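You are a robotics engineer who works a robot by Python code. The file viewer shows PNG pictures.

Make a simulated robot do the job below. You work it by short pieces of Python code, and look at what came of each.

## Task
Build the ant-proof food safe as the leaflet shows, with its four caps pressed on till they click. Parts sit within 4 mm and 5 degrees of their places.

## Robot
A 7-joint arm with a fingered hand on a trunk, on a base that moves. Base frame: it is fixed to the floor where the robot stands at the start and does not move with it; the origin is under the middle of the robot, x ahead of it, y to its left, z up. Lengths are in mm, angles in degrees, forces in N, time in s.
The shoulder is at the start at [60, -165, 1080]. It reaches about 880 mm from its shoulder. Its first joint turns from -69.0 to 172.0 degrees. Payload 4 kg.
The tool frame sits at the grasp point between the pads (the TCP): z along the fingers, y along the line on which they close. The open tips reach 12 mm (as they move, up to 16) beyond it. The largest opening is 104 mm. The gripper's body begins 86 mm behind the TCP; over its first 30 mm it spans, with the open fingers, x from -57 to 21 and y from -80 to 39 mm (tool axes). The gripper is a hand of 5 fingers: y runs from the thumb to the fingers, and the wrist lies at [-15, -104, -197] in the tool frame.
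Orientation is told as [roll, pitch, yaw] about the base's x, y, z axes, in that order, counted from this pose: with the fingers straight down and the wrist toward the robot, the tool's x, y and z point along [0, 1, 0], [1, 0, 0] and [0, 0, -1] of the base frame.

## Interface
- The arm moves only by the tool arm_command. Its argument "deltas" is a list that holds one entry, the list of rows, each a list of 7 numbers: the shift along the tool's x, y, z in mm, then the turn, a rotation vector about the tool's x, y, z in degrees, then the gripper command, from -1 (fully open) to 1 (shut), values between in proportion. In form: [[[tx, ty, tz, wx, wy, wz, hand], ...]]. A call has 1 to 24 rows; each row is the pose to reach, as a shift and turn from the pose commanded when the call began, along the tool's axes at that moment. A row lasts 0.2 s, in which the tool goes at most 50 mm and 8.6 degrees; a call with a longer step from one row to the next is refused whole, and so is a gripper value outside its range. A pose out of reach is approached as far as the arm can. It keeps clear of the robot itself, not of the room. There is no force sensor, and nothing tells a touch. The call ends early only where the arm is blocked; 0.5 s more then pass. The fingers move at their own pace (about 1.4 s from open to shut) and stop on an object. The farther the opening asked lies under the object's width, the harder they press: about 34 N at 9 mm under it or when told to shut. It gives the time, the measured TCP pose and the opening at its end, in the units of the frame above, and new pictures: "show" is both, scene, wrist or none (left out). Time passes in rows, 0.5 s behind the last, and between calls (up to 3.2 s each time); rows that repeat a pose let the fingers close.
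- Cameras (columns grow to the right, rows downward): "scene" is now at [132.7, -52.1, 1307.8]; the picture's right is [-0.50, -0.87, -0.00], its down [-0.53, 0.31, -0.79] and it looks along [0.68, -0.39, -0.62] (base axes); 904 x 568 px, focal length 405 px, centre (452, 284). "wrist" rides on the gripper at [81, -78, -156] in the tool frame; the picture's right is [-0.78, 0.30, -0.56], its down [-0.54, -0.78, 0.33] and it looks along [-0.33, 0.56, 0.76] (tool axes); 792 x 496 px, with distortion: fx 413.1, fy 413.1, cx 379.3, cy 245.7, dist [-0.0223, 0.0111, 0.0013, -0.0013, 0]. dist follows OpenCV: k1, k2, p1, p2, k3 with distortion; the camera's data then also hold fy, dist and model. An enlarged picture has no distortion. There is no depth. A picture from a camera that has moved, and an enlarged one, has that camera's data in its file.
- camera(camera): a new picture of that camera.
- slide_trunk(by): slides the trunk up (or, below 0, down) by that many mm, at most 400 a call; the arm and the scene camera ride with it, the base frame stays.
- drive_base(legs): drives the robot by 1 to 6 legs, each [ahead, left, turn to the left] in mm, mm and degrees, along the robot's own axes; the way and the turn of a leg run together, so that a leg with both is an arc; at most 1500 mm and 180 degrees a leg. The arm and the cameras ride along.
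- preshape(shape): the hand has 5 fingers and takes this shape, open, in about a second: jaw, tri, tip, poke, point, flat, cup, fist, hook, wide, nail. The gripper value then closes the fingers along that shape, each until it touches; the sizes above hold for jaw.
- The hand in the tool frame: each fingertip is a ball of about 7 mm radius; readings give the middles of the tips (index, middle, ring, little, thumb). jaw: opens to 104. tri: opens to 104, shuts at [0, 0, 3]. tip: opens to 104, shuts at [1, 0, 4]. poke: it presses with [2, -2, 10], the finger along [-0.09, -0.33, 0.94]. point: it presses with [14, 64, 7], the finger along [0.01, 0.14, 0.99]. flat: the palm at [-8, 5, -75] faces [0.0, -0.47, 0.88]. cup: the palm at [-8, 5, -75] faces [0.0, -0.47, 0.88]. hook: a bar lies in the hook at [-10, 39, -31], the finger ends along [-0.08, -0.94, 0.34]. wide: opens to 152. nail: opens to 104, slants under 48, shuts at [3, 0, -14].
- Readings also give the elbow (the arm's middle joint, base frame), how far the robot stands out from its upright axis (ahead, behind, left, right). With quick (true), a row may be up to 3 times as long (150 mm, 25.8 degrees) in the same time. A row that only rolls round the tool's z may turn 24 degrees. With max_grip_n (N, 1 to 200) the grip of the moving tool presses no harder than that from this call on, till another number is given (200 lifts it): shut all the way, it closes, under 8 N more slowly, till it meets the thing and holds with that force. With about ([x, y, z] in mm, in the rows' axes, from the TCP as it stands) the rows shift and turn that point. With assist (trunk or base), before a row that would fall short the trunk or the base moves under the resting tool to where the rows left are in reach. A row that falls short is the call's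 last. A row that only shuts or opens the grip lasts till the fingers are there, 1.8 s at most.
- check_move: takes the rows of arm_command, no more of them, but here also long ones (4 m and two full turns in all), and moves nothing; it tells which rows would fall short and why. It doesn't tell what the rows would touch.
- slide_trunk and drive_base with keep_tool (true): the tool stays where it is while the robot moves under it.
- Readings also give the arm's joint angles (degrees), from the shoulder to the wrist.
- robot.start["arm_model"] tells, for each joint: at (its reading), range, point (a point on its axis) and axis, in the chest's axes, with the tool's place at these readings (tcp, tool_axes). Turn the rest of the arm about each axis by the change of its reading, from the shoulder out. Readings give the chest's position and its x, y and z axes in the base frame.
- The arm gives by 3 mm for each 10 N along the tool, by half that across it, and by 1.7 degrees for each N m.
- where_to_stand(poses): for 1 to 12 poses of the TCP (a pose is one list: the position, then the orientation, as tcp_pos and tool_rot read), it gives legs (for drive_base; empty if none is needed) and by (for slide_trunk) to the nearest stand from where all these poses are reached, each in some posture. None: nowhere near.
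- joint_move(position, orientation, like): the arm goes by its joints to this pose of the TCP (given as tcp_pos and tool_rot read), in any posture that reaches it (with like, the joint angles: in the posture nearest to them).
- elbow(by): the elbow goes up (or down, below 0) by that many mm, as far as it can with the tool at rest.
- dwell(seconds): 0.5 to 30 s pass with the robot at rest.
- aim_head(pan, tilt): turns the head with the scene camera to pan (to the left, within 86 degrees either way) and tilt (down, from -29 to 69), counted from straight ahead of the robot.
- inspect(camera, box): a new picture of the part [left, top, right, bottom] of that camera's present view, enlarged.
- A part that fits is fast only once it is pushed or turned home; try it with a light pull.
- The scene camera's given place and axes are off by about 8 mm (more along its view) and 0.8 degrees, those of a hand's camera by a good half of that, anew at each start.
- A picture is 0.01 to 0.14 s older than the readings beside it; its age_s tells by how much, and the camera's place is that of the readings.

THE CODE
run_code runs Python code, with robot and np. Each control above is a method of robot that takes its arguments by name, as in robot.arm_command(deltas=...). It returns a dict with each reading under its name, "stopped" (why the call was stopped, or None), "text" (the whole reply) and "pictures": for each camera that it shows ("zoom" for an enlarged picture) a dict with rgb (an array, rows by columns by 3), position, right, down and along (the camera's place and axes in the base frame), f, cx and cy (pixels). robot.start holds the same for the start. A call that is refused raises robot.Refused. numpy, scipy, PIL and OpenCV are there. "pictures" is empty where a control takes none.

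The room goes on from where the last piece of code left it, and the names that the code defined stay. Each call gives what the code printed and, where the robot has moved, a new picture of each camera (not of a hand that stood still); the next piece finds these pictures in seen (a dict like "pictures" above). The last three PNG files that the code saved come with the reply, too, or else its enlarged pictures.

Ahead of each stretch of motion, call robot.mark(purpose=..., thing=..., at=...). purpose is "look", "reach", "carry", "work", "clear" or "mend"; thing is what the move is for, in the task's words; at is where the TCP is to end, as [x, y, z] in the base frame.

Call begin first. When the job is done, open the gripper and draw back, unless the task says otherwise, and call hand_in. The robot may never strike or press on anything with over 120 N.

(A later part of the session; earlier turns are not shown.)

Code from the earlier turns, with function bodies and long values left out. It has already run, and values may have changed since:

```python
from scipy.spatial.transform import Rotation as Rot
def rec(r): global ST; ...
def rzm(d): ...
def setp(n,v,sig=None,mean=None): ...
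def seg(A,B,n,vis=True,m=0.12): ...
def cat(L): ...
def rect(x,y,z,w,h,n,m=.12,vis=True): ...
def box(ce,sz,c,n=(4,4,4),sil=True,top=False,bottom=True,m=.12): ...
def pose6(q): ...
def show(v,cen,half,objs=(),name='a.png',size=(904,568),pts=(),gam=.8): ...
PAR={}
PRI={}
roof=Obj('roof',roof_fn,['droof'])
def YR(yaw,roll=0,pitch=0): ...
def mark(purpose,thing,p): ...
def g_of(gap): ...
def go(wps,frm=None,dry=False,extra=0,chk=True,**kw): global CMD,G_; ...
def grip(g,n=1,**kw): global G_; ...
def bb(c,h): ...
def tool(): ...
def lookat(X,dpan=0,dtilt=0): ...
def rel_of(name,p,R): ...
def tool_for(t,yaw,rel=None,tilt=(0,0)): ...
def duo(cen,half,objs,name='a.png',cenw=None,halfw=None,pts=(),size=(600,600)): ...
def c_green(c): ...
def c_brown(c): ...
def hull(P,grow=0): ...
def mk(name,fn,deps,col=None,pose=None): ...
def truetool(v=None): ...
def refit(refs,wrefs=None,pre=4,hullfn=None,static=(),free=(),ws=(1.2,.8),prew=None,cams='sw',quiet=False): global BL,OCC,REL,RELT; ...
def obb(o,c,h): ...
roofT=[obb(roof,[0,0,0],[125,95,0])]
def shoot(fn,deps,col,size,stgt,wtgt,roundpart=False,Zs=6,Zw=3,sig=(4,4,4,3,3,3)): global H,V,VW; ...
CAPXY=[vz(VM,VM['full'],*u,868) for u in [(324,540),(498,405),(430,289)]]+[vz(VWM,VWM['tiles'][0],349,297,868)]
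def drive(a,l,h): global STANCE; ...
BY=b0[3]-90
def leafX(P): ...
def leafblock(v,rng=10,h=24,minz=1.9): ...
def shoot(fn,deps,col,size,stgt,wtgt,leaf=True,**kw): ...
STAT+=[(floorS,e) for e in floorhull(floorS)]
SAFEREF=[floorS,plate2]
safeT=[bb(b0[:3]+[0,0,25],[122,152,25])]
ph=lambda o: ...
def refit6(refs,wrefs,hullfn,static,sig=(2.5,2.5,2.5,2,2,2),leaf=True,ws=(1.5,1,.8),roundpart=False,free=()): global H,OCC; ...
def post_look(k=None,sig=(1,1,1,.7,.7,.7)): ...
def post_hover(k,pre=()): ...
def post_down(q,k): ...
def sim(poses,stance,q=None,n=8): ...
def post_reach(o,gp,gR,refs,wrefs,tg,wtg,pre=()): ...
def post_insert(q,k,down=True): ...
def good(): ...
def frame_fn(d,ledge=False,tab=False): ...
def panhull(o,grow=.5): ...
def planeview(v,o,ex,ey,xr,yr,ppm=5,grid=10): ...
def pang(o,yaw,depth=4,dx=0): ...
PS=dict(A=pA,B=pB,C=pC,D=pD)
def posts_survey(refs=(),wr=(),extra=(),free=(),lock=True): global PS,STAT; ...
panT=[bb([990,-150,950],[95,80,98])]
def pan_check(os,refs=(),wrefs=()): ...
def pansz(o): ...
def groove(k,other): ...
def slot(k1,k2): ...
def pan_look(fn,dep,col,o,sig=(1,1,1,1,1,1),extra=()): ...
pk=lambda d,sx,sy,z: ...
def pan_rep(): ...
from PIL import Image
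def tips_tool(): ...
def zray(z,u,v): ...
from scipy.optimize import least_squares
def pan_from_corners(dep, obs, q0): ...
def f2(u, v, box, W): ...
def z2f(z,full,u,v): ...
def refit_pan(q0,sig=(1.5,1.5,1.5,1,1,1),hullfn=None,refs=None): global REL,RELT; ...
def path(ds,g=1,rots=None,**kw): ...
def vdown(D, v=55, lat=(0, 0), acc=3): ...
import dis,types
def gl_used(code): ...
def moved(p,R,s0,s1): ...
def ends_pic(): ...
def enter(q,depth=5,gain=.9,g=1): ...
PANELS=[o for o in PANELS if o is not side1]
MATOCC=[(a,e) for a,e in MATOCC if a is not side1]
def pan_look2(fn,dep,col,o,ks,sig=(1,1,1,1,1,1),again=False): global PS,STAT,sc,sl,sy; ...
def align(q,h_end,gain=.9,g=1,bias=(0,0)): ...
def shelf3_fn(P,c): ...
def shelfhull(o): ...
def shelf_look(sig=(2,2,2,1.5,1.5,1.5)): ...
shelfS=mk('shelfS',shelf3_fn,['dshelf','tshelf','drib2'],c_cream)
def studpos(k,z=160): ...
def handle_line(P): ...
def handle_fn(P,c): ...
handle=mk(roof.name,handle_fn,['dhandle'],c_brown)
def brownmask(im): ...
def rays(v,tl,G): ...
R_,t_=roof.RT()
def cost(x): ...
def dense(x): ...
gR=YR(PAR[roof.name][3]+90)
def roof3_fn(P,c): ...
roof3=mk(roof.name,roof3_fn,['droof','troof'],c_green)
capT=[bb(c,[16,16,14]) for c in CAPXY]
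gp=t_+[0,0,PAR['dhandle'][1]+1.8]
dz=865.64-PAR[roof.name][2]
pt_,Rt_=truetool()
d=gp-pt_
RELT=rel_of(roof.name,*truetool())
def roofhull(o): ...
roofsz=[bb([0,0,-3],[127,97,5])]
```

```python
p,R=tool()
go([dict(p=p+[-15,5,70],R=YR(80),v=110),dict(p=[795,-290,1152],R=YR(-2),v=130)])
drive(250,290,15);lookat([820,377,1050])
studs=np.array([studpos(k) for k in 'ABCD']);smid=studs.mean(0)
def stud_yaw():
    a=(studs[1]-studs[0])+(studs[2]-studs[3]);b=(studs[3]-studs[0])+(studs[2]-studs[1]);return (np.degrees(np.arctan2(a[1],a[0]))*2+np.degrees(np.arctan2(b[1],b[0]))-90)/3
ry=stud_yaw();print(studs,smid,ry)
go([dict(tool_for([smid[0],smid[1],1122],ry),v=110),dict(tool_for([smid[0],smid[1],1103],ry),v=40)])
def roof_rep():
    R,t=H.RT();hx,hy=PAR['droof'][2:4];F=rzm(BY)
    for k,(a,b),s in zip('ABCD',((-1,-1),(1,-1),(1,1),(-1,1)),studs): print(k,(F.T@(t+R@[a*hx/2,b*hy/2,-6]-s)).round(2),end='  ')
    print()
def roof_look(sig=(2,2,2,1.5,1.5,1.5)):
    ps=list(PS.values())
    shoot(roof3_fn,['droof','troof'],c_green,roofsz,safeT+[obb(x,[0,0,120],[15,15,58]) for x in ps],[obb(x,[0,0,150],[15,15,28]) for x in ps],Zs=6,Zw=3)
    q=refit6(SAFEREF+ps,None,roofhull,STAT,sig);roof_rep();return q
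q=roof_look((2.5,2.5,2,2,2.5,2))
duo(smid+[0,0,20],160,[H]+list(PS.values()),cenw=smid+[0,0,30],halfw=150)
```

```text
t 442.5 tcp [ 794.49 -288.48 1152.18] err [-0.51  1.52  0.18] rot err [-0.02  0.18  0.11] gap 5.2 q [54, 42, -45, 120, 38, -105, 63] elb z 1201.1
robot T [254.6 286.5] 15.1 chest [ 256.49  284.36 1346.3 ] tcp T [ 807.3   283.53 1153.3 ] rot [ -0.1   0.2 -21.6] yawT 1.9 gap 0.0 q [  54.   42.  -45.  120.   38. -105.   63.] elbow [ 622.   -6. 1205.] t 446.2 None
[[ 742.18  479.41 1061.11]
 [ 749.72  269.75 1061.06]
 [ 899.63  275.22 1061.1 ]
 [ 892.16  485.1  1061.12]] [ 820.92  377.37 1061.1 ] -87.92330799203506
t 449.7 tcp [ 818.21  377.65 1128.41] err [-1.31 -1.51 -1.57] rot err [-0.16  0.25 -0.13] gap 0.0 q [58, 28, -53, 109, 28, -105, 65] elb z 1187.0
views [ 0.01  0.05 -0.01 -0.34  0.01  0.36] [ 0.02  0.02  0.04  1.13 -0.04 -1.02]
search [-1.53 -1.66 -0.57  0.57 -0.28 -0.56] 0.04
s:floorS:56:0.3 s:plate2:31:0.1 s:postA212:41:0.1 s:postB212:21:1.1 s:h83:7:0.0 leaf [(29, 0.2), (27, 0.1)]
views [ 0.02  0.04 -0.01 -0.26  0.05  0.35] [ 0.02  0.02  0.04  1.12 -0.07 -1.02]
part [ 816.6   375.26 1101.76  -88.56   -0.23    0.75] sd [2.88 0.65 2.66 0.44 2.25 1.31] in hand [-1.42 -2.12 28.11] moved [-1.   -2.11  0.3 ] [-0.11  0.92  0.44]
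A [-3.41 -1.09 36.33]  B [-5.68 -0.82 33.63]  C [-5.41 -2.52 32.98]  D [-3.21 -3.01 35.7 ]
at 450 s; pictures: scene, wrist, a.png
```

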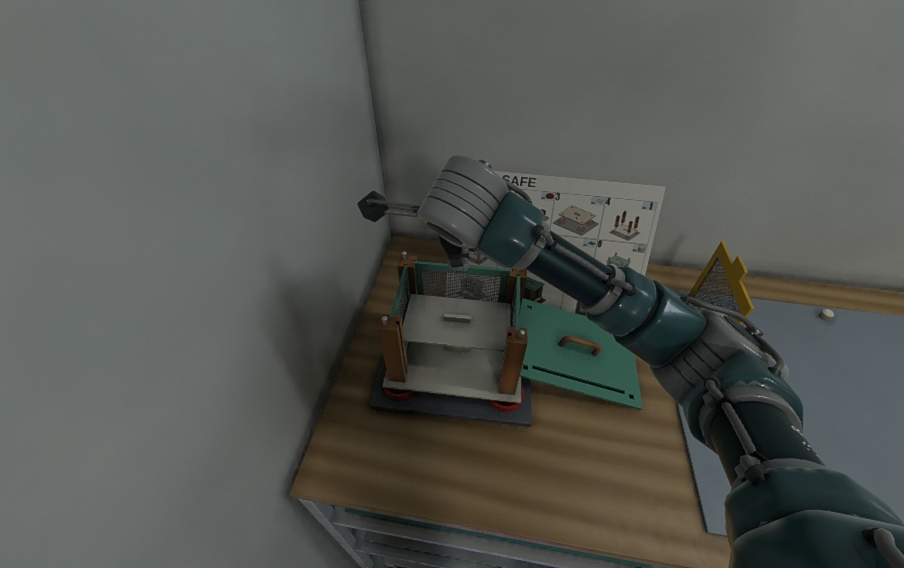

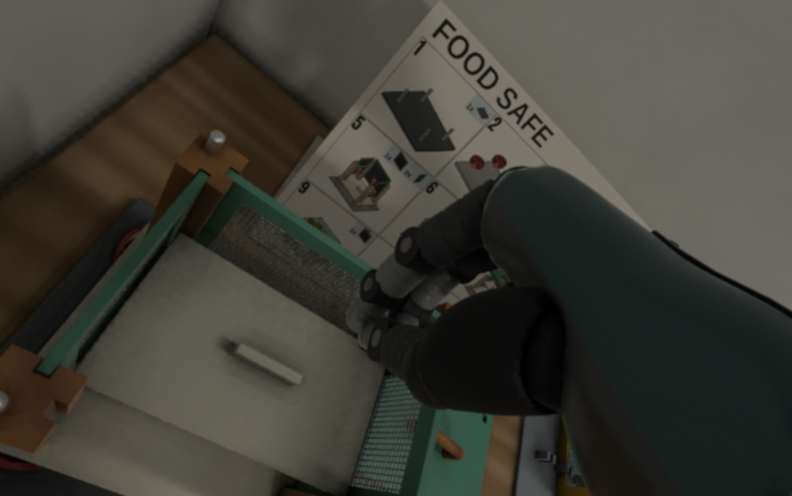

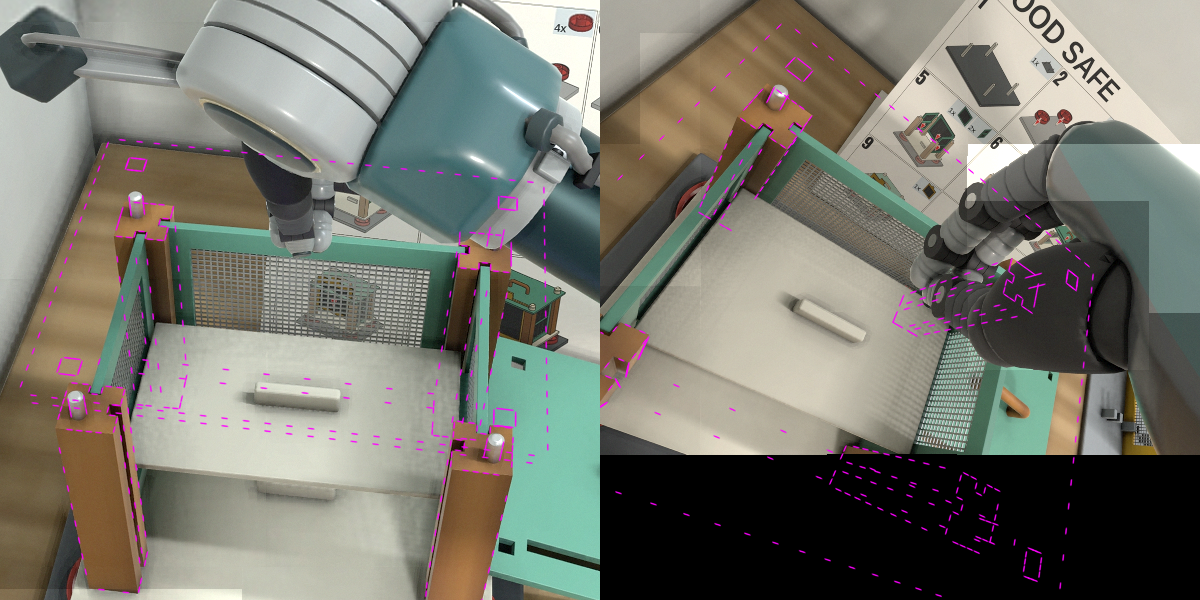

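```python
r1=robot.inspect(camera='scene',box=[470,270,680,430]);Image.fromarray(r1['pictures']['zoom']['rgb']).save('z1.png')
r2=robot.inspect(camera='scene',box=[350,240,560,440]);Image.fromarray(r2['pictures']['zoom']['rgb']).save('z2.png')
r3=robot.inspect(camera='scene',box=[490,340,570,430]);Image.fromarray(r3['pictures']['zoom']['rgb']).save('z3.png')
posts_survey(refs=[shelfS],extra=[obb(shelfS,[0,0,0],[95,54,5]),bb([820,130,870],[110,135,30])],free=['shelfS']);print(PAR['shelfS'])
print(ST['fingertips'])
```

```text
s:floorS:56:0.2 s:plate2:31:0.1 s:postA224:62:0.2 s:postB224:42:0.3 s:postC224:23:0.2 s:postD224:32:0.2 s:shelfS:73:0.5 leaf [(29, 0.2), (27, 0.1)]
views [ 0.02  0.02 -0.    0.08  0.06  0.23] [ 0.03  0.03  0.04  1.08 -0.01 -0.88]
A foot [ 0.41 -0.06] top [ 0.33 -0.01] yaw 0.1 z 901.11
B foot [ 0.21 -0.34] top [ 0.09 -0.3 ] yaw -0.15 z 901.1
C foot [ 0.02 -0.25] top [ 0.24 -0.21] yaw -1.03 z 901.09
D foot [0.65 0.09] top [0.44 0.16] yaw 0.15 z 901.08
[822.71 377.48 988.46  92.54  -0.18  -0.35]
[[9.0, 3.7, 2.3], [-8.3, 4.3, 3.5], [-25.4, -4.1, -65.2], [-36.4, -6.1, -70.9], [0.1, -0.8, 2.0]]
at 450 s; pictures: z1.png, z2.png, z3.png
```

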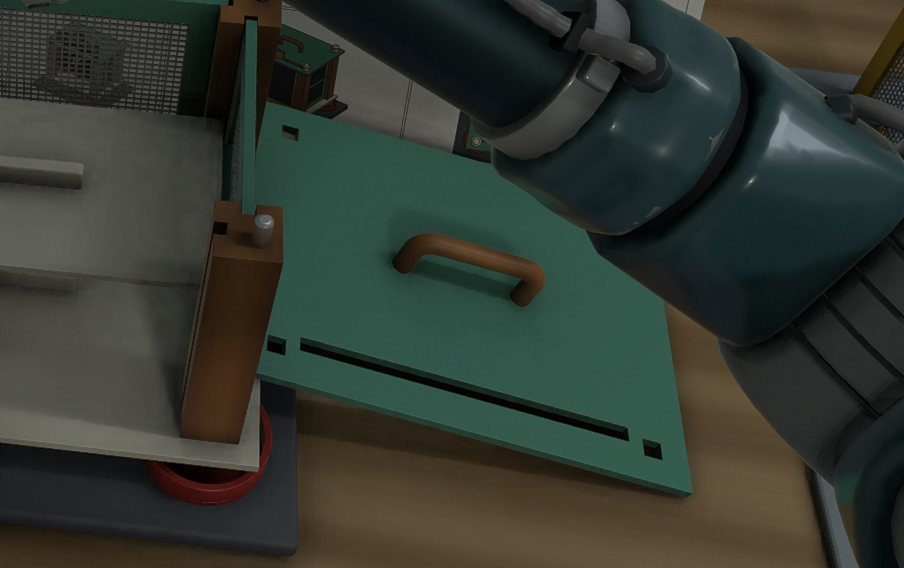

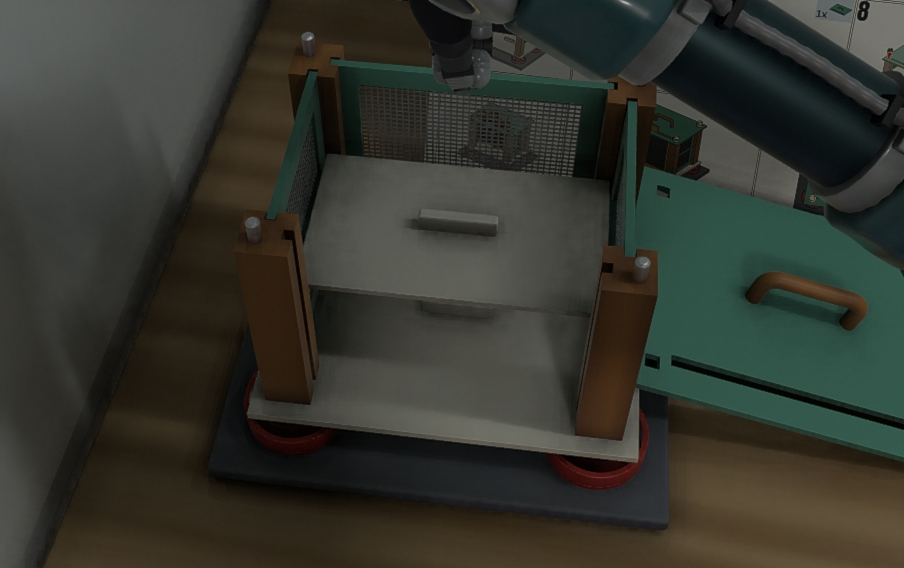

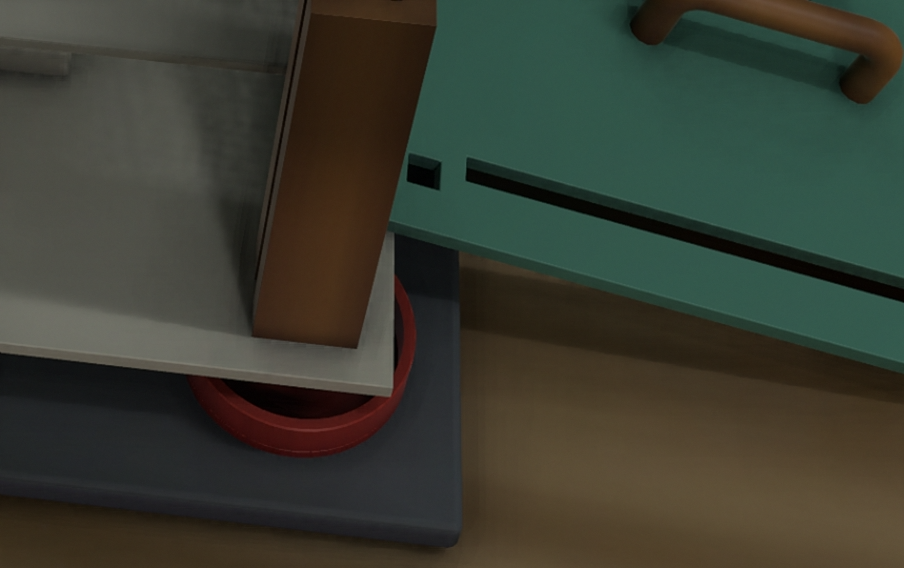

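```python
zs=r1['pictures']['zoom'];F=V['full']
pts=[((691,491),(124.7,-95,0)),((652,450),(104.8,-75,0)),((276,346),(-104.8,-75,0)),((290,132),(-104.8,75,0)),((301,344),(-91.5,-70,0)),((627,433),(91.5,-70,0)),((402,266),(-34.5,0,0)),((521,299),(34.5,0,0))]
qf=pan_from_corners(None,[(V,F,z2f(zs,F,*uv),X) for uv,X in pts],np.array([850,135,884,-90,0,10.]))
setp('roofF',qf,[4,4,4,2,2,2]);roofF=mk('roofF',roof3_fn,['droof','troof'],c_green);handleF=mk('roofF',handle_fn,['dhandle'],c_brown)
PRI['droof']=(PAR['droof'].copy(),np.full(8,.01))
roofFT=[obb(roofF,[0,0,0],[127,97,4]),obb(roofF,[0,0,15],[42,8,18])]
shoot(None,None,None,None,safeT+roofFT,roofFT,Zs=6,Zw=3,leaf=True)
refit(SAFEREF+list(PS.values())+[roofF,handleF],[PS['D'],PS['A']],static=STAT,pre=3,free=['roofF'])
print(PAR['roofF']);R_,t_=roofF.RT()
print([(t_+R_@[a*124.7,b*95,-6]).round(1) for a in(-1,1) for b in(-1,1)])
show(V,t_,170,[roofF,handleF]+list(PS.values()),name='a.png')
```

```text
[873.21 136.97 880.36 -91.34  -0.1   11.24] [ 0.3  0.5 -0.1 -0.4  0.1 -0.   0.3  0.2 -0.1  0.1 -0.   0.2  0.2 -0.2 -0.7 -0.5]
s:floorS:56:0.2 s:plate2:31:0.1 s:postA224:62:0.1 s:postB224:42:0.3 s:postC224:23:0.2 s:postD224:33:0.6 s:roofF:129:0.3 s:roofF:39:1.8 w:postD224:35:0.6 w:postA224:35:0.8 leaf [(29, 0.1), (27, 0.1)]
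views [ 0.01  0.02 -0.    0.06  0.01  0.24] [ 0.02 -0.02  0.04  1.45 -0.13 -0.98]
[872.64 138.31 881.9  -91.35  -0.79  11.53]
[array([780.7, 263.8, 902.2]), array([970.6, 259.5, 899.6]), array([774.6,  19.5, 852.4]), array([964.5,  15.3, 849.8])]
at 450 s; pictures: a.png
```

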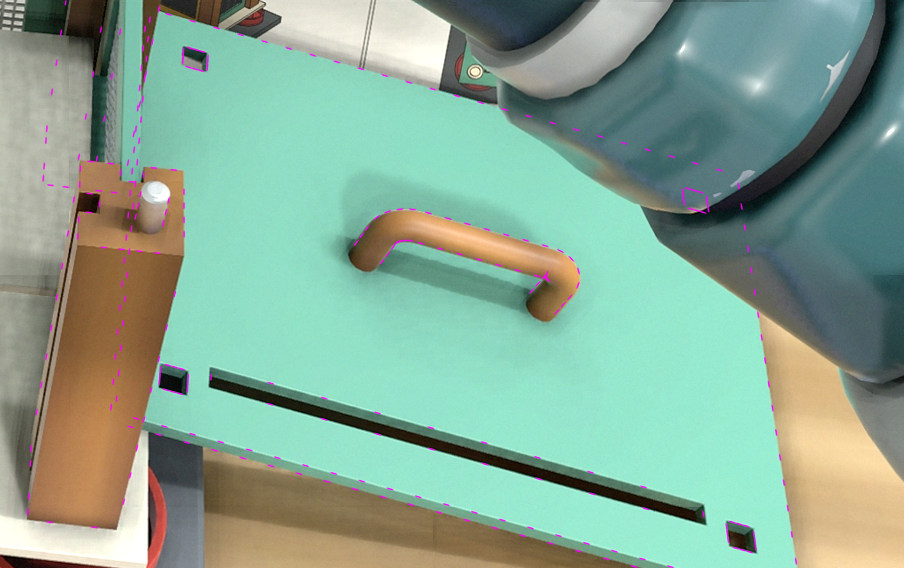

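```python
NOM=np.diag([-1.,1,-1])
R_,t_=pose6(np.array([871,138.5,884,-91.35,0,11.2]));gR=R_@NOM
gp=t_+R_@[0,0,14.3];nrm=R_[:,2];print(gp,nrm)
mark('mend','roof',gp)
p,R=tool()
W=[dict(p=[835,200,1125],R=YR(0),v=150,g=g_of(26)),dict(p=gp+nrm*110,R=gR,v=150,g=g_of(26)),dict(p=gp+nrm*36,R=gR,v=70,g=g_of(26))]
sim([(p,R)]+[(np.array(w['p'],float),w['R']) for w in W]+[(gp,gR)],(254.6,286.5,15.1,1346))
go(W)
shoot(None,None,None,None,safeT+roofFT,roofFT+[obb(PS[k],[0,0,80],[15,15,80]) for k in 'BC'],Zs=6,Zw=3,leaf=True)
setp('roofF',[871,138.5,884,-91.35,0,11.2],[3,3,3,1,1,1])
refit(SAFEREF+list(PS.values())+[roofF],SAFEREF+[PS['B'],PS['C'],roofF],static=STAT+[(roofF,e) for e in roofhull(roofF)],pre=4,free=['roofF'])
print(PAR['roofF']);R_,t_=roofF.RT()
print([(t_+R_@[a*124.7,b*95,-6]).round(1) for a in(-1,1) for b in(-1,1)])
duo(t_,170,[roofF,handleF]+list(PS.values()),cenw=t_,halfw=130)
```

```text
[870.93 135.72 898.03] [-0.   -0.19  0.98]
[ 818.  378. 1128.] q [65, 31, -64, 109, 35, -100, 72] margin 15 err 0.0 elbow [ 667.   57. 1229.]
[ 835.  200. 1125.] q [79, 65, -81, 118, 50, -78, 72] margin 20 err 0.0 elbow [ 592. -104. 1318.]
[ 870.  114. 1006.] q [51, 73, -70, 104, 48, -45, 65] margin 27 err 0.0 elbow [ 534. -142. 1280.]
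[871. 129. 933.] q [37, 65, -61, 97, 38, -42, 66] margin 41 err 0.0 elbow [ 537. -122. 1227.]
[871. 136. 898.] q [30, 60, -55, 93, 34, -41, 64] margin 48 err 0.0 elbow [ 533. -108. 1195.]
t 454.5 tcp [875.07 128.16 933.8 ] err [ 4.3  -0.57  0.46] rot err [ 0.17 -0.45  0.22] gap 23.8 q [23, 59, -39, 96, 38, -48, 55] elb z 1180.7
s:floorS:54:0.1 s:plate2:29:0.1 s:postA224:62:0.1 s:postB224:41:0.3 s:postC224:33:0.3 s:postD224:33:0.6 s:roofF:126:0.4 w:plate2:1:0.4 w:postC224:8:0.3 w:roofF:48:0.4 leaf [(77, 0.2), (17, 0.2)]
views [ 0.01  0.01 -0.    0.18 -0.    0.18] [-0.07 -0.09  0.03 -0.46 -0.54 -0.84]
[871.72 138.8  883.34 -91.2   -0.84  11.69]
[array([779.4, 264. , 904.1]), array([969.4, 260.2, 901.4]), array([773.9,  19.8, 853.6]), array([963.9,  16.1, 850.8])]
at 454 s; pictures: scene, wrist, a.png
```

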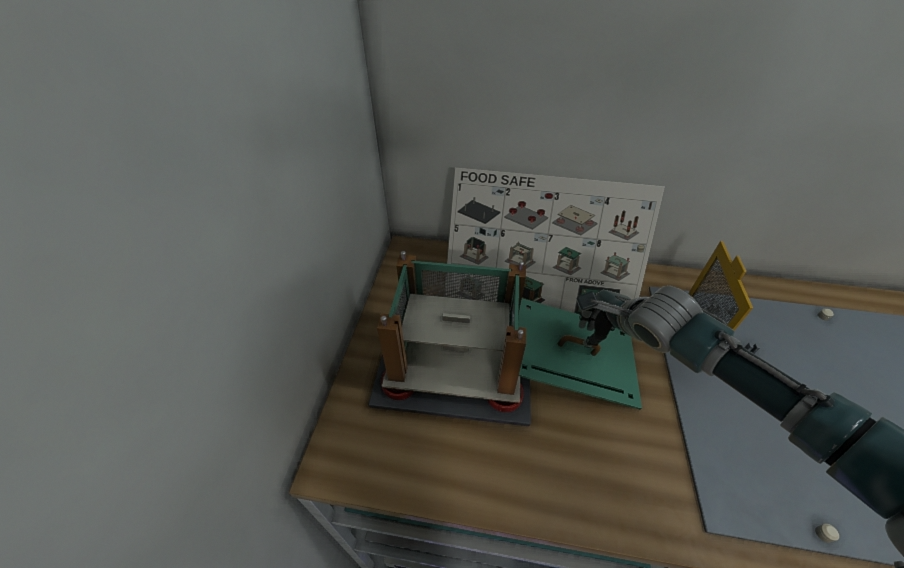

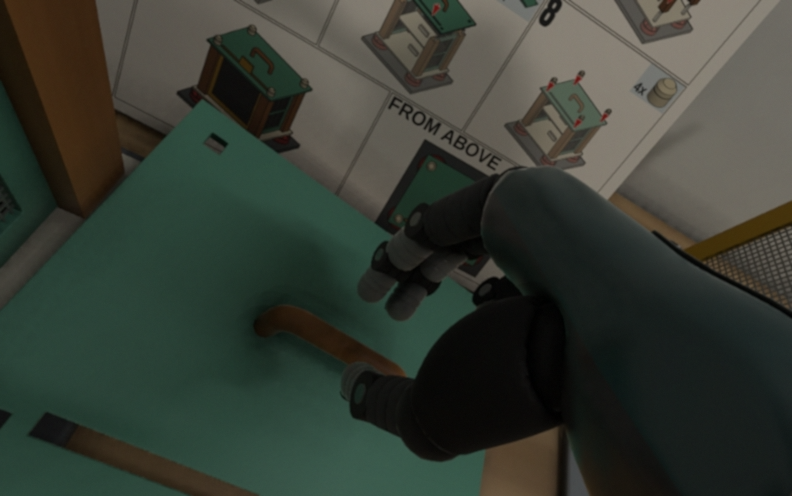

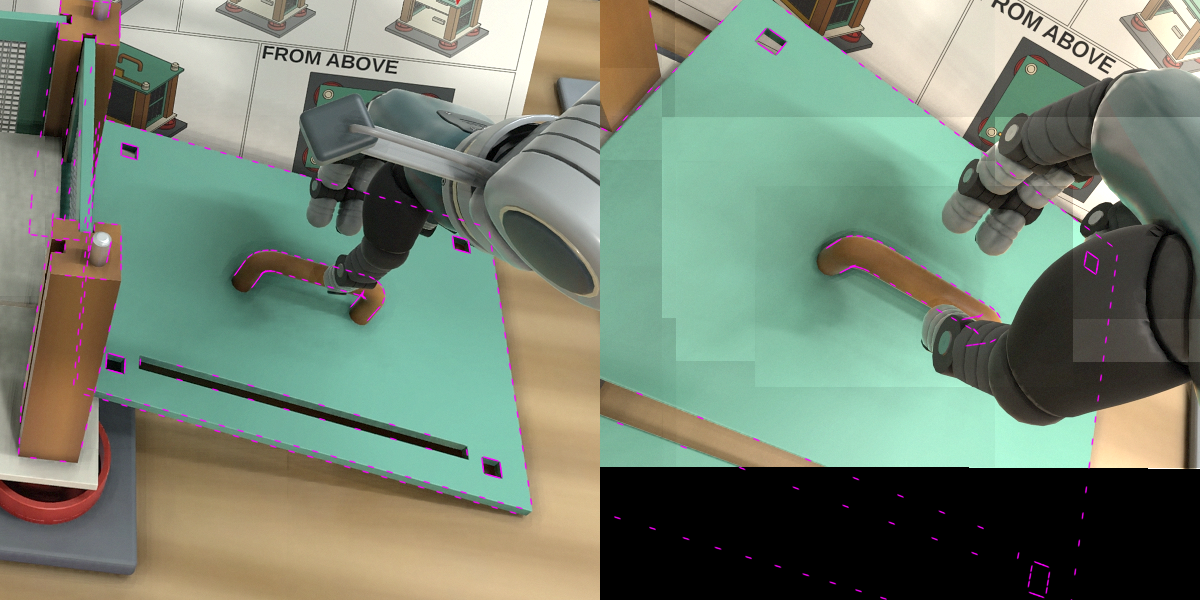

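```python
setp('dhandle',PAR['dhandle'],[1.5,2,3,.7,.3,.3])
st_=STAT+[(roofF,e) for e in roofhull(roofF)]
for _ in range(2):
    refit(SAFEREF+list(PS.values())+[roofF,handleF],SAFEREF+[PS['B'],PS['C'],roofF,handleF],static=STAT,pre=2.5,free=['roofF','dhandle'])
print(PAR['roofF'],PAR['dhandle']);R_,t_=roofF.RT()
gR=R_@NOM;gp=t_+R_@[0,0,14.5]
pt_,Rt_=truetool();print(Rt_.T@(gp-pt_),Rot.from_matrix(Rt_.T@gR).as_rotvec(degrees=True))
duo(t_+[0,0,15],60,[roofF,handleF],cenw=t_+[0,0,15],halfw=60)
```

```text
s:floorS:54:0.1 s:plate2:29:0.1 s:postA224:62:0.1 s:postB224:41:0.2 s:postC224:33:0.3 s:postD224:33:0.6 s:roofF:127:0.4 s:roofF:33:0.7 w:plate2:1:0.3 w:postC224:9:0.3 w:roofF:48:0.4 w:roofF:26:0.4 leaf [(77, 0.1), (17, 0.2)]
views [ 0.01  0.01 -0.    0.23  0.03  0.18] [-0.04 -0.08  0.03 -0.49 -0.44 -0.78]
s:floorS:54:0.1 s:plate2:29:0.1 s:postA224:62:0.1 s:postB224:41:0.2 s:postC224:33:0.3 s:postD224:33:0.6 s:roofF:127:0.4 s:roofF:33:0.7 w:plate2:1:0.4 w:postC224:9:0.3 w:roofF:48:0.4 w:roofF:26:0.5 leaf [(77, 0.1), (17, 0.2)]
views [ 0.01  0.01 -0.    0.23  0.03  0.18] [-0.04 -0.08  0.03 -0.5  -0.44 -0.78]
[871.76 138.78 883.27 -91.2   -0.84  11.71] [34.82 25.36  9.48  5.77  0.22  0.52]
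[-0.78 -3.1  37.38] [1.19 0.26 0.23]
at 454 s; pictures: a.png
```

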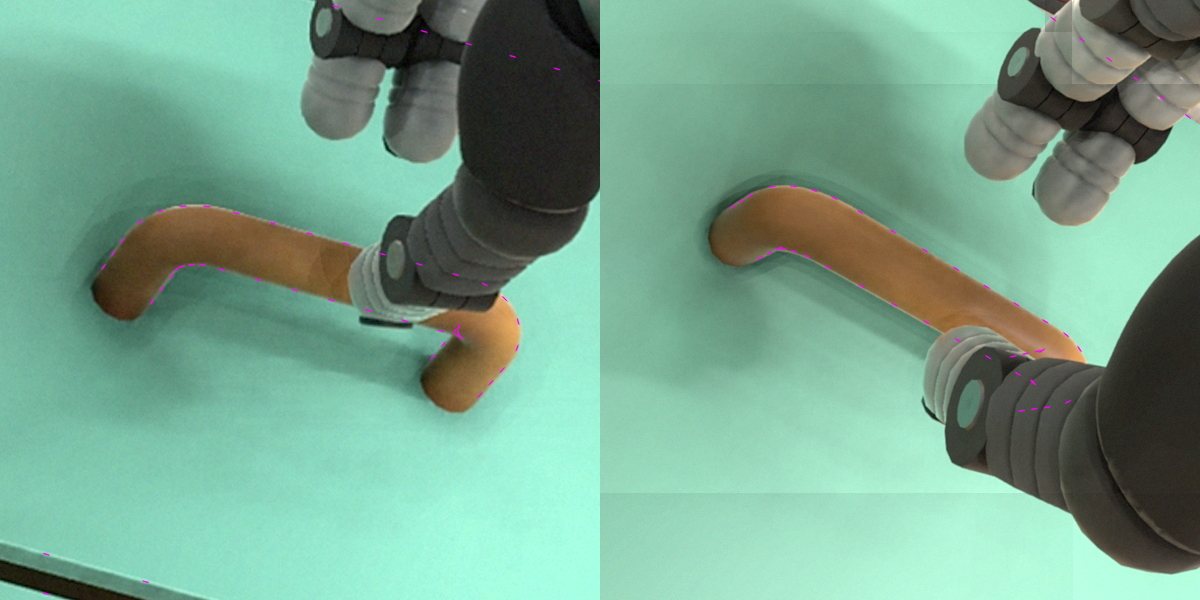

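```python
d=gp-pt_;lat=d-nrm*(d@nrm);ax=nrm*(d@nrm)
path([lat*.6+ax*.15,lat+ax*.4,lat+ax*.7,lat+ax*.9,d],g=g_of(26))
shoot(None,None,None,None,safeT+roofFT,roofFT,Zs=6,Zw=3,leaf=True)
refit(SAFEREF+list(PS.values())+[roofF,handleF],[PS['C'],roofF,handleF],static=STAT,pre=2.5)
pt_,Rt_=truetool();print(Rt_.T@(gp-pt_),Rot.from_matrix(Rt_.T@gR).as_rotvec(degrees=True))
RELT=rel_of('roofF',*truetool());REL=rel_of('roofF',*tool());print(RELT)
e=Rt_.T@(gp-pt_)
if np.abs(e).max()<2.5:
    grip(1,max_grip_n=25)
    shoot(roof3_fn,['droof','troof'],c_green,roofsz,safeT,[],Zs=6,Zw=3)
    q=refit6(SAFEREF+list(PS.values()),[PS['C']],roofhull,STAT,(2,2,2,1.5,2.5,1.5))
duo(t_+[0,0,15],60,[H or roofF],cenw=t_+[0,0,15],halfw=60)
```

```text
t 456.0 moved [ -2.45   9.27 -37.41] gap 23.8 stopped None
s:floorS:54:0.1 s:plate2:29:0.2 s:postA224:62:0.1 s:postB224:41:0.3 s:postC224:33:0.2 s:postD224:33:0.5 s:roofF:120:0.4 s:roofF:22:1.0 w:postC224:8:1.6 w:roofF:46:0.6 w:roofF:23:1.0 leaf [(78, 0.1), (11, 0.2)]
views [ 0.01  0.01 -0.    0.19 -0.06  0.21] [-0.06 -0.05  0.    0.56  0.08 -2.24]
[-1.67  0.71  0.48] [1.19 0.29 0.17]
(array([[-1.  , -0.  , -0.01],
       [-0.  ,  1.  ,  0.02],
       [ 0.01,  0.02, -1.  ]]), array([-1.6 ,  0.41, 14.98]))
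gap 0.1 tips [[7.6, 4.4, 3.3], [-9.3, 2.2, 1.9], [-24.7, -8.1, -56.4], [-37.2, -7.7, -62.9], [0.7, -7.4, 2.3]] tcp [872.02 136.92 896.69] None
views [ 0.01  0.01  0.02  0.24 -0.03  0.17] [ 0.08 -0.02 -0.06 -0.59  0.24 -1.03]
search [-1.16 -1.66  0.84 -0.22 -0.27  4.47] 0.88
s:floorS:52:0.2 s:plate2:28:0.1 s:postA224:62:0.2 s:postB224:41:0.3 s:postC224:33:0.4 s:postD224:32:0.8 w:postC224:6:1.0 s:h84:121:0.5 w:h84:46:0.6 leaf [(78, 0.2), (12, 0.2)]
views [0.01 0.01 0.02 0.24 0.05 0.22] [ 0.15 -0.01 -0.11 -0.56  0.63 -0.94]
part [870.86 137.05 882.7  -86.53  -0.45  11.68] sd [0.11 0.06 0.15 0.03 0.04 0.04] in hand [-3.26 -0.5  14.01] moved [-1.67 -0.91 -0.97] [ 0.59 -0.02 -4.49]
at 457 s; pictures: scene, wrist, a.png
```

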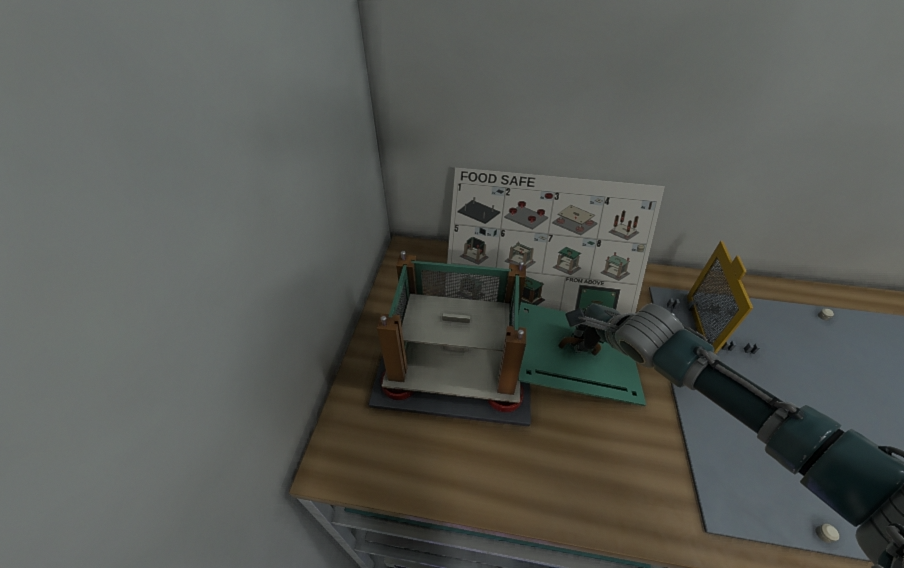

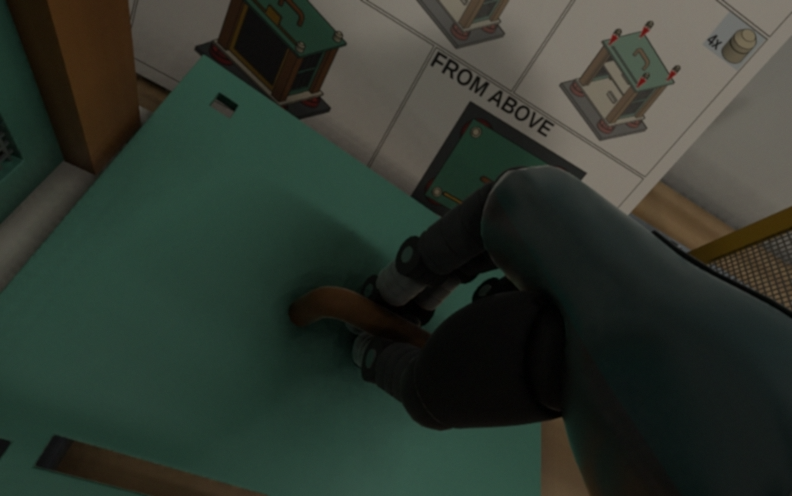

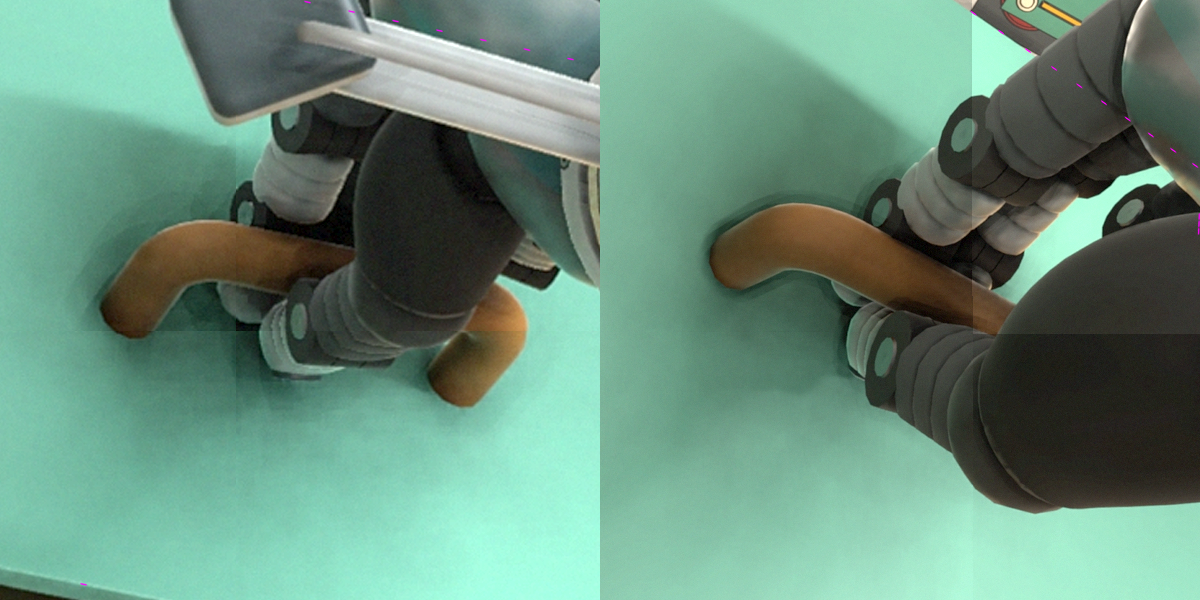

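```python
p,R=tool()
Rl=tool_for([850,110,935],-88)
go([dict(p=p+[-4,-9,14],R=R,v=35),dict(Rl,v=50)])
print(ST['fingertips'])
shoot(roof3_fn,['droof','troof'],c_green,roofsz,safeT,[],Zs=6,Zw=3)
q=refit6(SAFEREF+list(PS.values()),[PS['C']],roofhull,STAT,(2,2,2,2.5,3,3))
duo(tool()[0]-[0,0,15],160,[H],cenw=tool()[0]-[0,0,15],halfw=130)
```

```text
t 459.8 tcp [850.69 112.09 950.08] err [-0.25 -0.58  1.33] rot err [0.14 0.17 0.06] gap 0.1 q [22, 61, -39, 105, 27, -61, 60] elb z 1190.7
[[9.1, 2.1, 4.0], [-10.5, -1.6, 0.1], [-24.9, -4.9, -64.3], [-36.2, -4.8, -70.9], [0.1, -2.8, 1.5]]
views [-0.06 -0.    0.1   0.35 -0.83  0.37] [-0.02  0.11  0.33 -0.84  0.63 -1.05]
search [ 1.65 -0.69  4.15 -3.79  5.04  7.93] 0.84
s:floorS:57:0.7 s:plate2:48:0.8 s:postA224:62:0.5 s:postB224:41:0.7 s:postC224:33:0.7 s:postD224:33:0.7 w:postC224:5:2.1 s:h85:150:0.6 w:h85:30:0.2 leaf [(79, 1.1), (18, 0.6)]
views [-0.06 -0.    0.1   0.38 -0.83  0.32] [-0.22 -0.09  0.23  0.17 -0.04 -2.18]
part [849.51 107.92 941.53 -80.45  -5.46  -3.05] sd [0.13 0.05 0.19 0.03 0.04 0.05] in hand [-4.85  0.68  9.93] moved [-1.59  1.18 -4.08] [ 4.58 -3.87 -8.03]
at 460 s; pictures: scene, wrist, a.png
```

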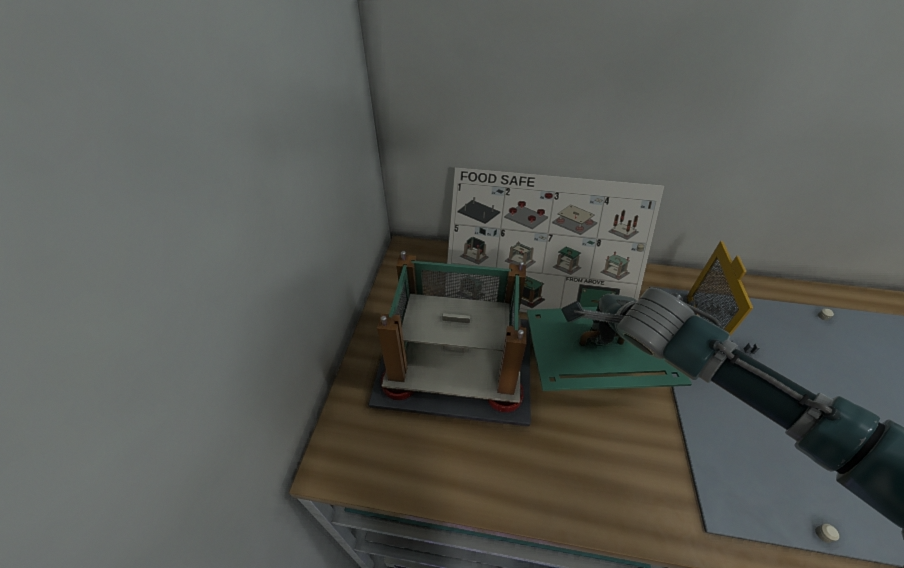

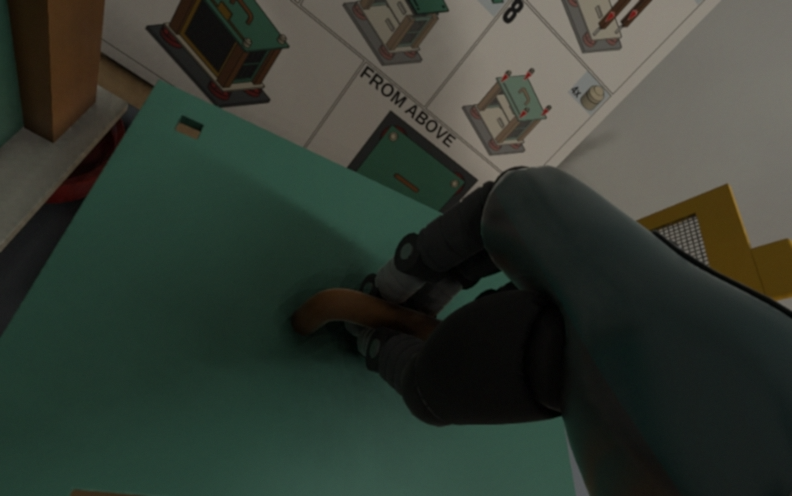

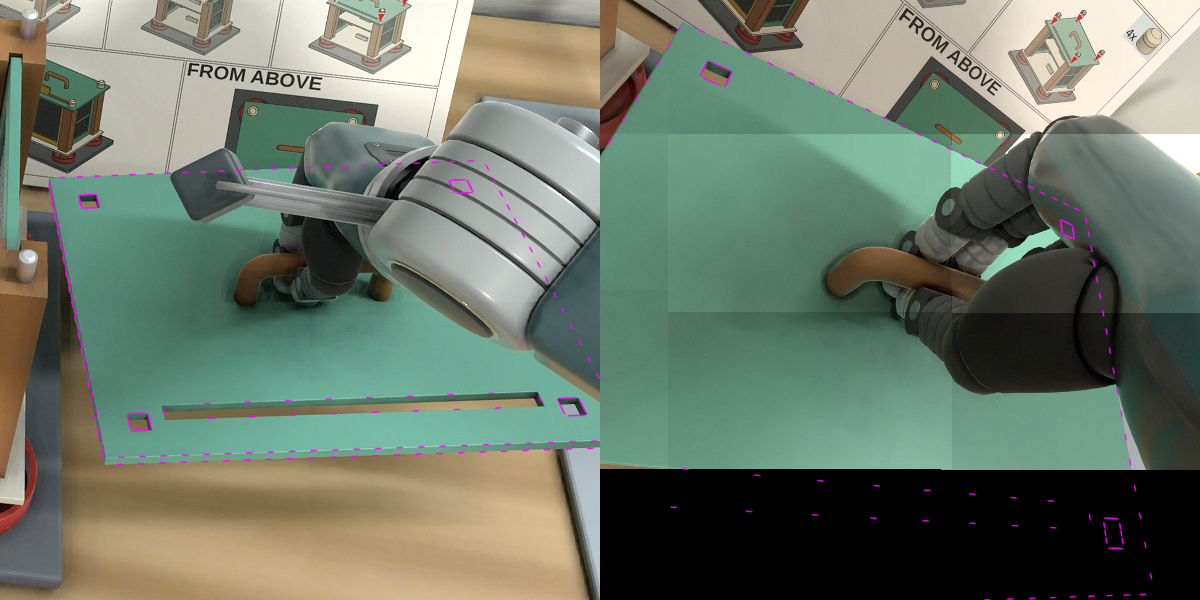

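```python
print({k:(PAR[k],PRI.get(k)) for k in PAR if 'leaf' in k.lower()})
q=refit6(SAFEREF+list(PS.values()),[PS['C']],roofhull,STAT,(1,1,1,1,1,1),leaf=False)
```

```text
{'leaf': (array([972.95,  -0.04,  30.01]), (array([972.5,   0. ,  30.7]), array([20.,  3.,  3.])))}
views [ 0.01  0.02 -0.01  0.02  0.03  0.34] [-0.02 -0.02  0.04  0.14 -0.03 -0.86]
search [-0.21  0.08  0.07 -0.06  0.01 -0.15] 0.9
s:floorS:57:0.1 s:plate2:50:0.2 s:postA224:62:0.1 s:postB224:42:0.4 s:postC224:33:0.3 s:postD224:33:0.7 w:postC224:8:0.2 s:h85:150:0.5 w:h85:42:0.4 leaf []
views [ 0.01  0.01 -0.    0.05 -0.07  0.34] [-0.05  0.04  0.08  0.16 -0.05 -1.37]
part [850.27 107.77 941.52 -80.39  -5.28  -3.28] sd [0.16 0.05 0.21 0.03 0.05 0.05] in hand [-4.55  0.34  9.72] moved [ 0.3  -0.35 -0.22] [-0.07 -0.05  0.08]
at 460 s; pictures: none, as the robot has not moved
```

```python
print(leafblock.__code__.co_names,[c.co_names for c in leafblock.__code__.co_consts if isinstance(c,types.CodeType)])
if 'leafX0' not in globals(): leafX0=leafX
LEAFT=np.zeros(3)
def leafX(P):
    X=leafX0(P);c=np.array([973,215,0.]);return (X-c)@rzm(LEAFT[2]).T+c+[LEAFT[0],LEAFT[1],0]
bs=[leafblock(V),leafblock(VW)];print([type(b) for b in bs],[list(b.keys()) if isinstance(b,dict) else b for b in bs])
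def res(x):
    LEAFT[:]=x;return np.concatenate([b['fn'](PAR) for b in bs[:1] if b])
r0=res(np.zeros(3));s=least_squares(res,np.zeros(3),loss='soft_l1');res(s.x);print(s.x,np.median(np.abs(r0)),np.median(np.abs(s.fun)),np.median(np.abs(bs[1]['fn'](PAR))))
```

```text
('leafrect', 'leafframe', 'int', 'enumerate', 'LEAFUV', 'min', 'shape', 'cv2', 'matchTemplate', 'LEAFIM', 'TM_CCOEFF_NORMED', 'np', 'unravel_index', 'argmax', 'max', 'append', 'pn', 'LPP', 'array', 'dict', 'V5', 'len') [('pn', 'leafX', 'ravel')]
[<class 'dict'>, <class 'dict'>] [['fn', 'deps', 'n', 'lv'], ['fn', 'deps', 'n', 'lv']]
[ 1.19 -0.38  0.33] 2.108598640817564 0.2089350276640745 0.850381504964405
at 460 s; pictures: none, as the robot has not moved
```

```python
studs=np.array([studpos(k) for k in 'ABCD']);smid=studs.mean(0);ry=stud_yaw()
mark('carry','roof',[smid[0],smid[1],1077])
w1=tool_for([835,105,1030],ry+2);w2=tool_for([822,135,1122],ry);w3=tool_for([smid[0],smid[1],1118],ry)
go([dict(w1,v=70),dict(w2,v=70),dict(w3,v=80)],dry=True)
go([dict(w1,v=70),dict(w2,v=70)])
print(ST['fingertips'])
shoot(roof3_fn,['droof','troof'],c_green,roofsz,safeT+[obb(x,[0,0,120],[15,15,58]) for x in PS.values()],[obb(x,[0,0,150],[15,15,28]) for x in PS.values()],Zs=6,Zw=3)
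q=refit6(SAFEREF+list(PS.values()),None,roofhull,STAT,(2,2,2,2.5,3,3));roof_rep()
duo(tool()[0]-[0,0,15],160,[H],cenw=tool()[0]-[0,0,15],halfw=130)
```

```text
30 every row is in reach
fingertips at the last pose, as now bent (base frame): [[913.0, 29.0, 1123.0], [899.0, 15.0, 1125.0], [879.0, 5.0, 1188.0], [872.0, -5.0, 1193.0], [903.0, 25.0, 1125.0]]
t 463.0 tcp [ 823.27  140.21 1132.  ] err [1.07 1.51 1.15] rot err [-0.07 -0.01  0.14] gap 0.1 q [34, 66, -30, 125, 38, -86, 68] elb z 1232.1
[[9.3, 3.1, 3.4], [-8.9, -2.5, -0.2], [-24.9, -4.9, -64.3], [-36.2, -4.8, -70.9], [1.1, -3.6, 1.0]]
views [0.02 0.01 0.   0.28 0.07 0.14] [-0.05 -0.11 -0.    0.64  1.08  0.18]
search [ 0.34  0.73 -0.76 -0.11 -1.21  1.45] 0.92
s:floorS:57:0.2 s:plate2:54:0.1 s:postA224:62:0.2 s:postB224:41:0.3 s:postC224:32:0.3 s:postD224:32:0.2 w:postC224:14:0.4 s:h86:160:0.4 w:h86:42:0.3 leaf [(44, 0.1), (30, 0.2)]
views [ 0.02  0.   -0.    0.29  0.08  0.13] [-0.05 -0.11  0.01  0.6   1.07  0.23]
part [ 823.28  136.17 1121.33  -86.23    1.22   -0.23] sd [0.09 0.04 0.1  0.02 0.03 0.04] in hand [-3.86  0.38  9.93] moved [0.69 0.04 0.22] [-1.22  0.18 -1.45]
A [  -9.94 -243.46   52.19]  B [  -3.91 -242.77   53.07]  C [  -3.7  -238.59   56.28]  D [  -9.77 -239.48   55.42]
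at 463 s; pictures: scene, wrist, a.png
```

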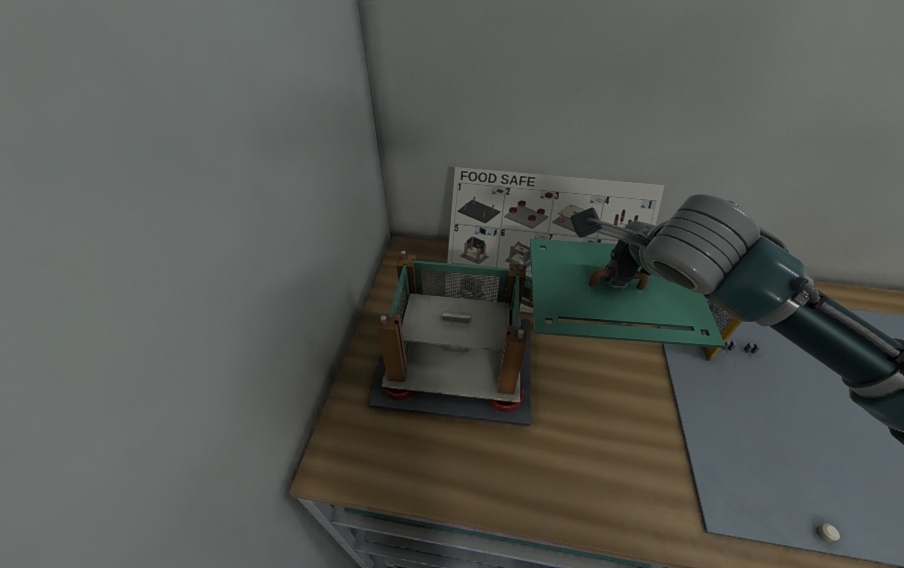

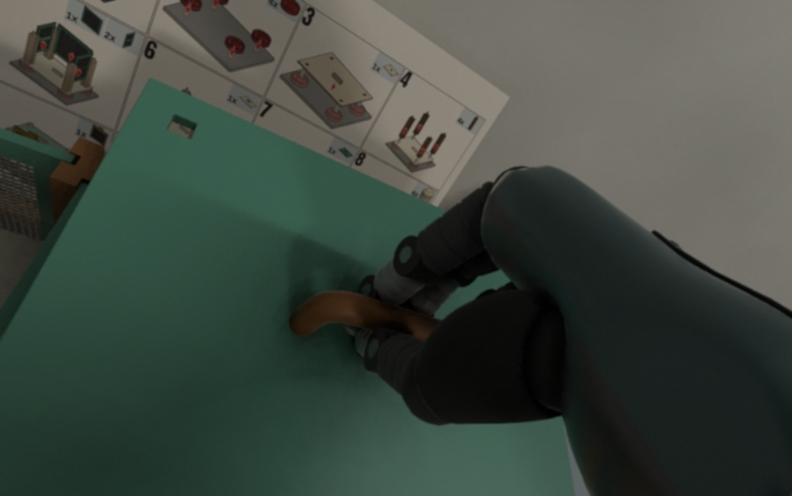

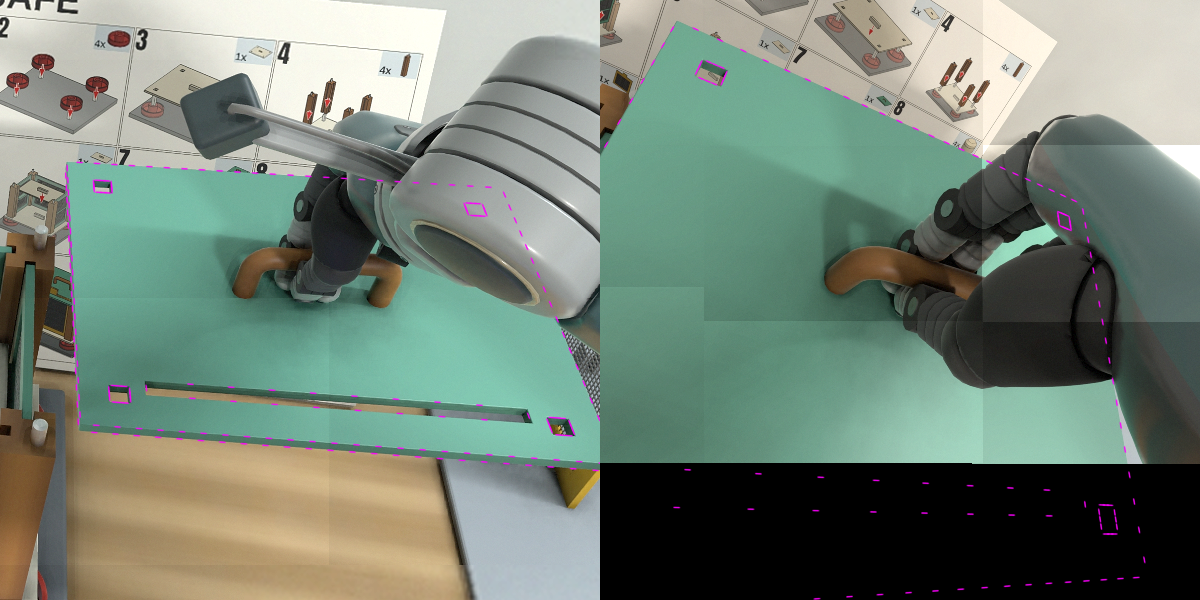

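```python
go([dict(tool_for([smid[0],smid[1],1115],ry),v=80),dict(tool_for([smid[0],smid[1],1094],ry),v=30)])
print(ST['fingertips'])
q=roof_look((2,2,1.5,2,1.5,1.5))
duo(smid+[0,0,20],160,[H]+list(PS.values()),cenw=smid+[0,0,30],halfw=150)
```

```text
t 467.5 tcp [ 820.24  381.55 1102.09] err [-1.13  0.23 -2.59] rot err [ 0.07 -0.25  0.03] gap 0.1 q [52, 25, -54, 109, 16, -108, 78] elb z 1160.8
[[9.3, 3.1, 3.4], [-8.9, -2.5, -0.2], [-24.9, -4.9, -64.3], [-36.2, -4.8, -70.9], [1.1, -3.6, 1.0]]
views [ 0.01  0.02 -0.01  0.01 -0.    0.22] [ 0.02  0.01 -0.07  1.61 -0.06 -0.85]
search [ 0.1  -0.31 -0.27 -0.49 -0.23 -0.47] 0.87
s:floorS:56:0.1 s:plate2:45:0.2 s:postA224:38:0.2 s:postB224:18:0.3 s:h87:125:0.4 w:h87:42:0.2 leaf [(58, 0.2), (27, 0.1)]
views [ 0.01  0.02 -0.01  0.02  0.02  0.22] [ 0.01 -0.01 -0.08  1.81 -0.13 -0.93]
part [ 820.32  376.74 1093.83  -88.28    0.6    -0.51] sd [0.13 0.06 0.16 0.03 0.04 0.04] in hand [-4.28  0.16  9.72] moved [-0.42 -0.22 -0.21] [-0.43 -0.4   0.44]
A [-0.1  -0.27 25.01]  B [-1.54  0.36 26.88]  C [-1.25 -0.83 28.47]  D [ 0.16 -1.65 26.61]
at 467 s; pictures: scene, wrist, a.png
```

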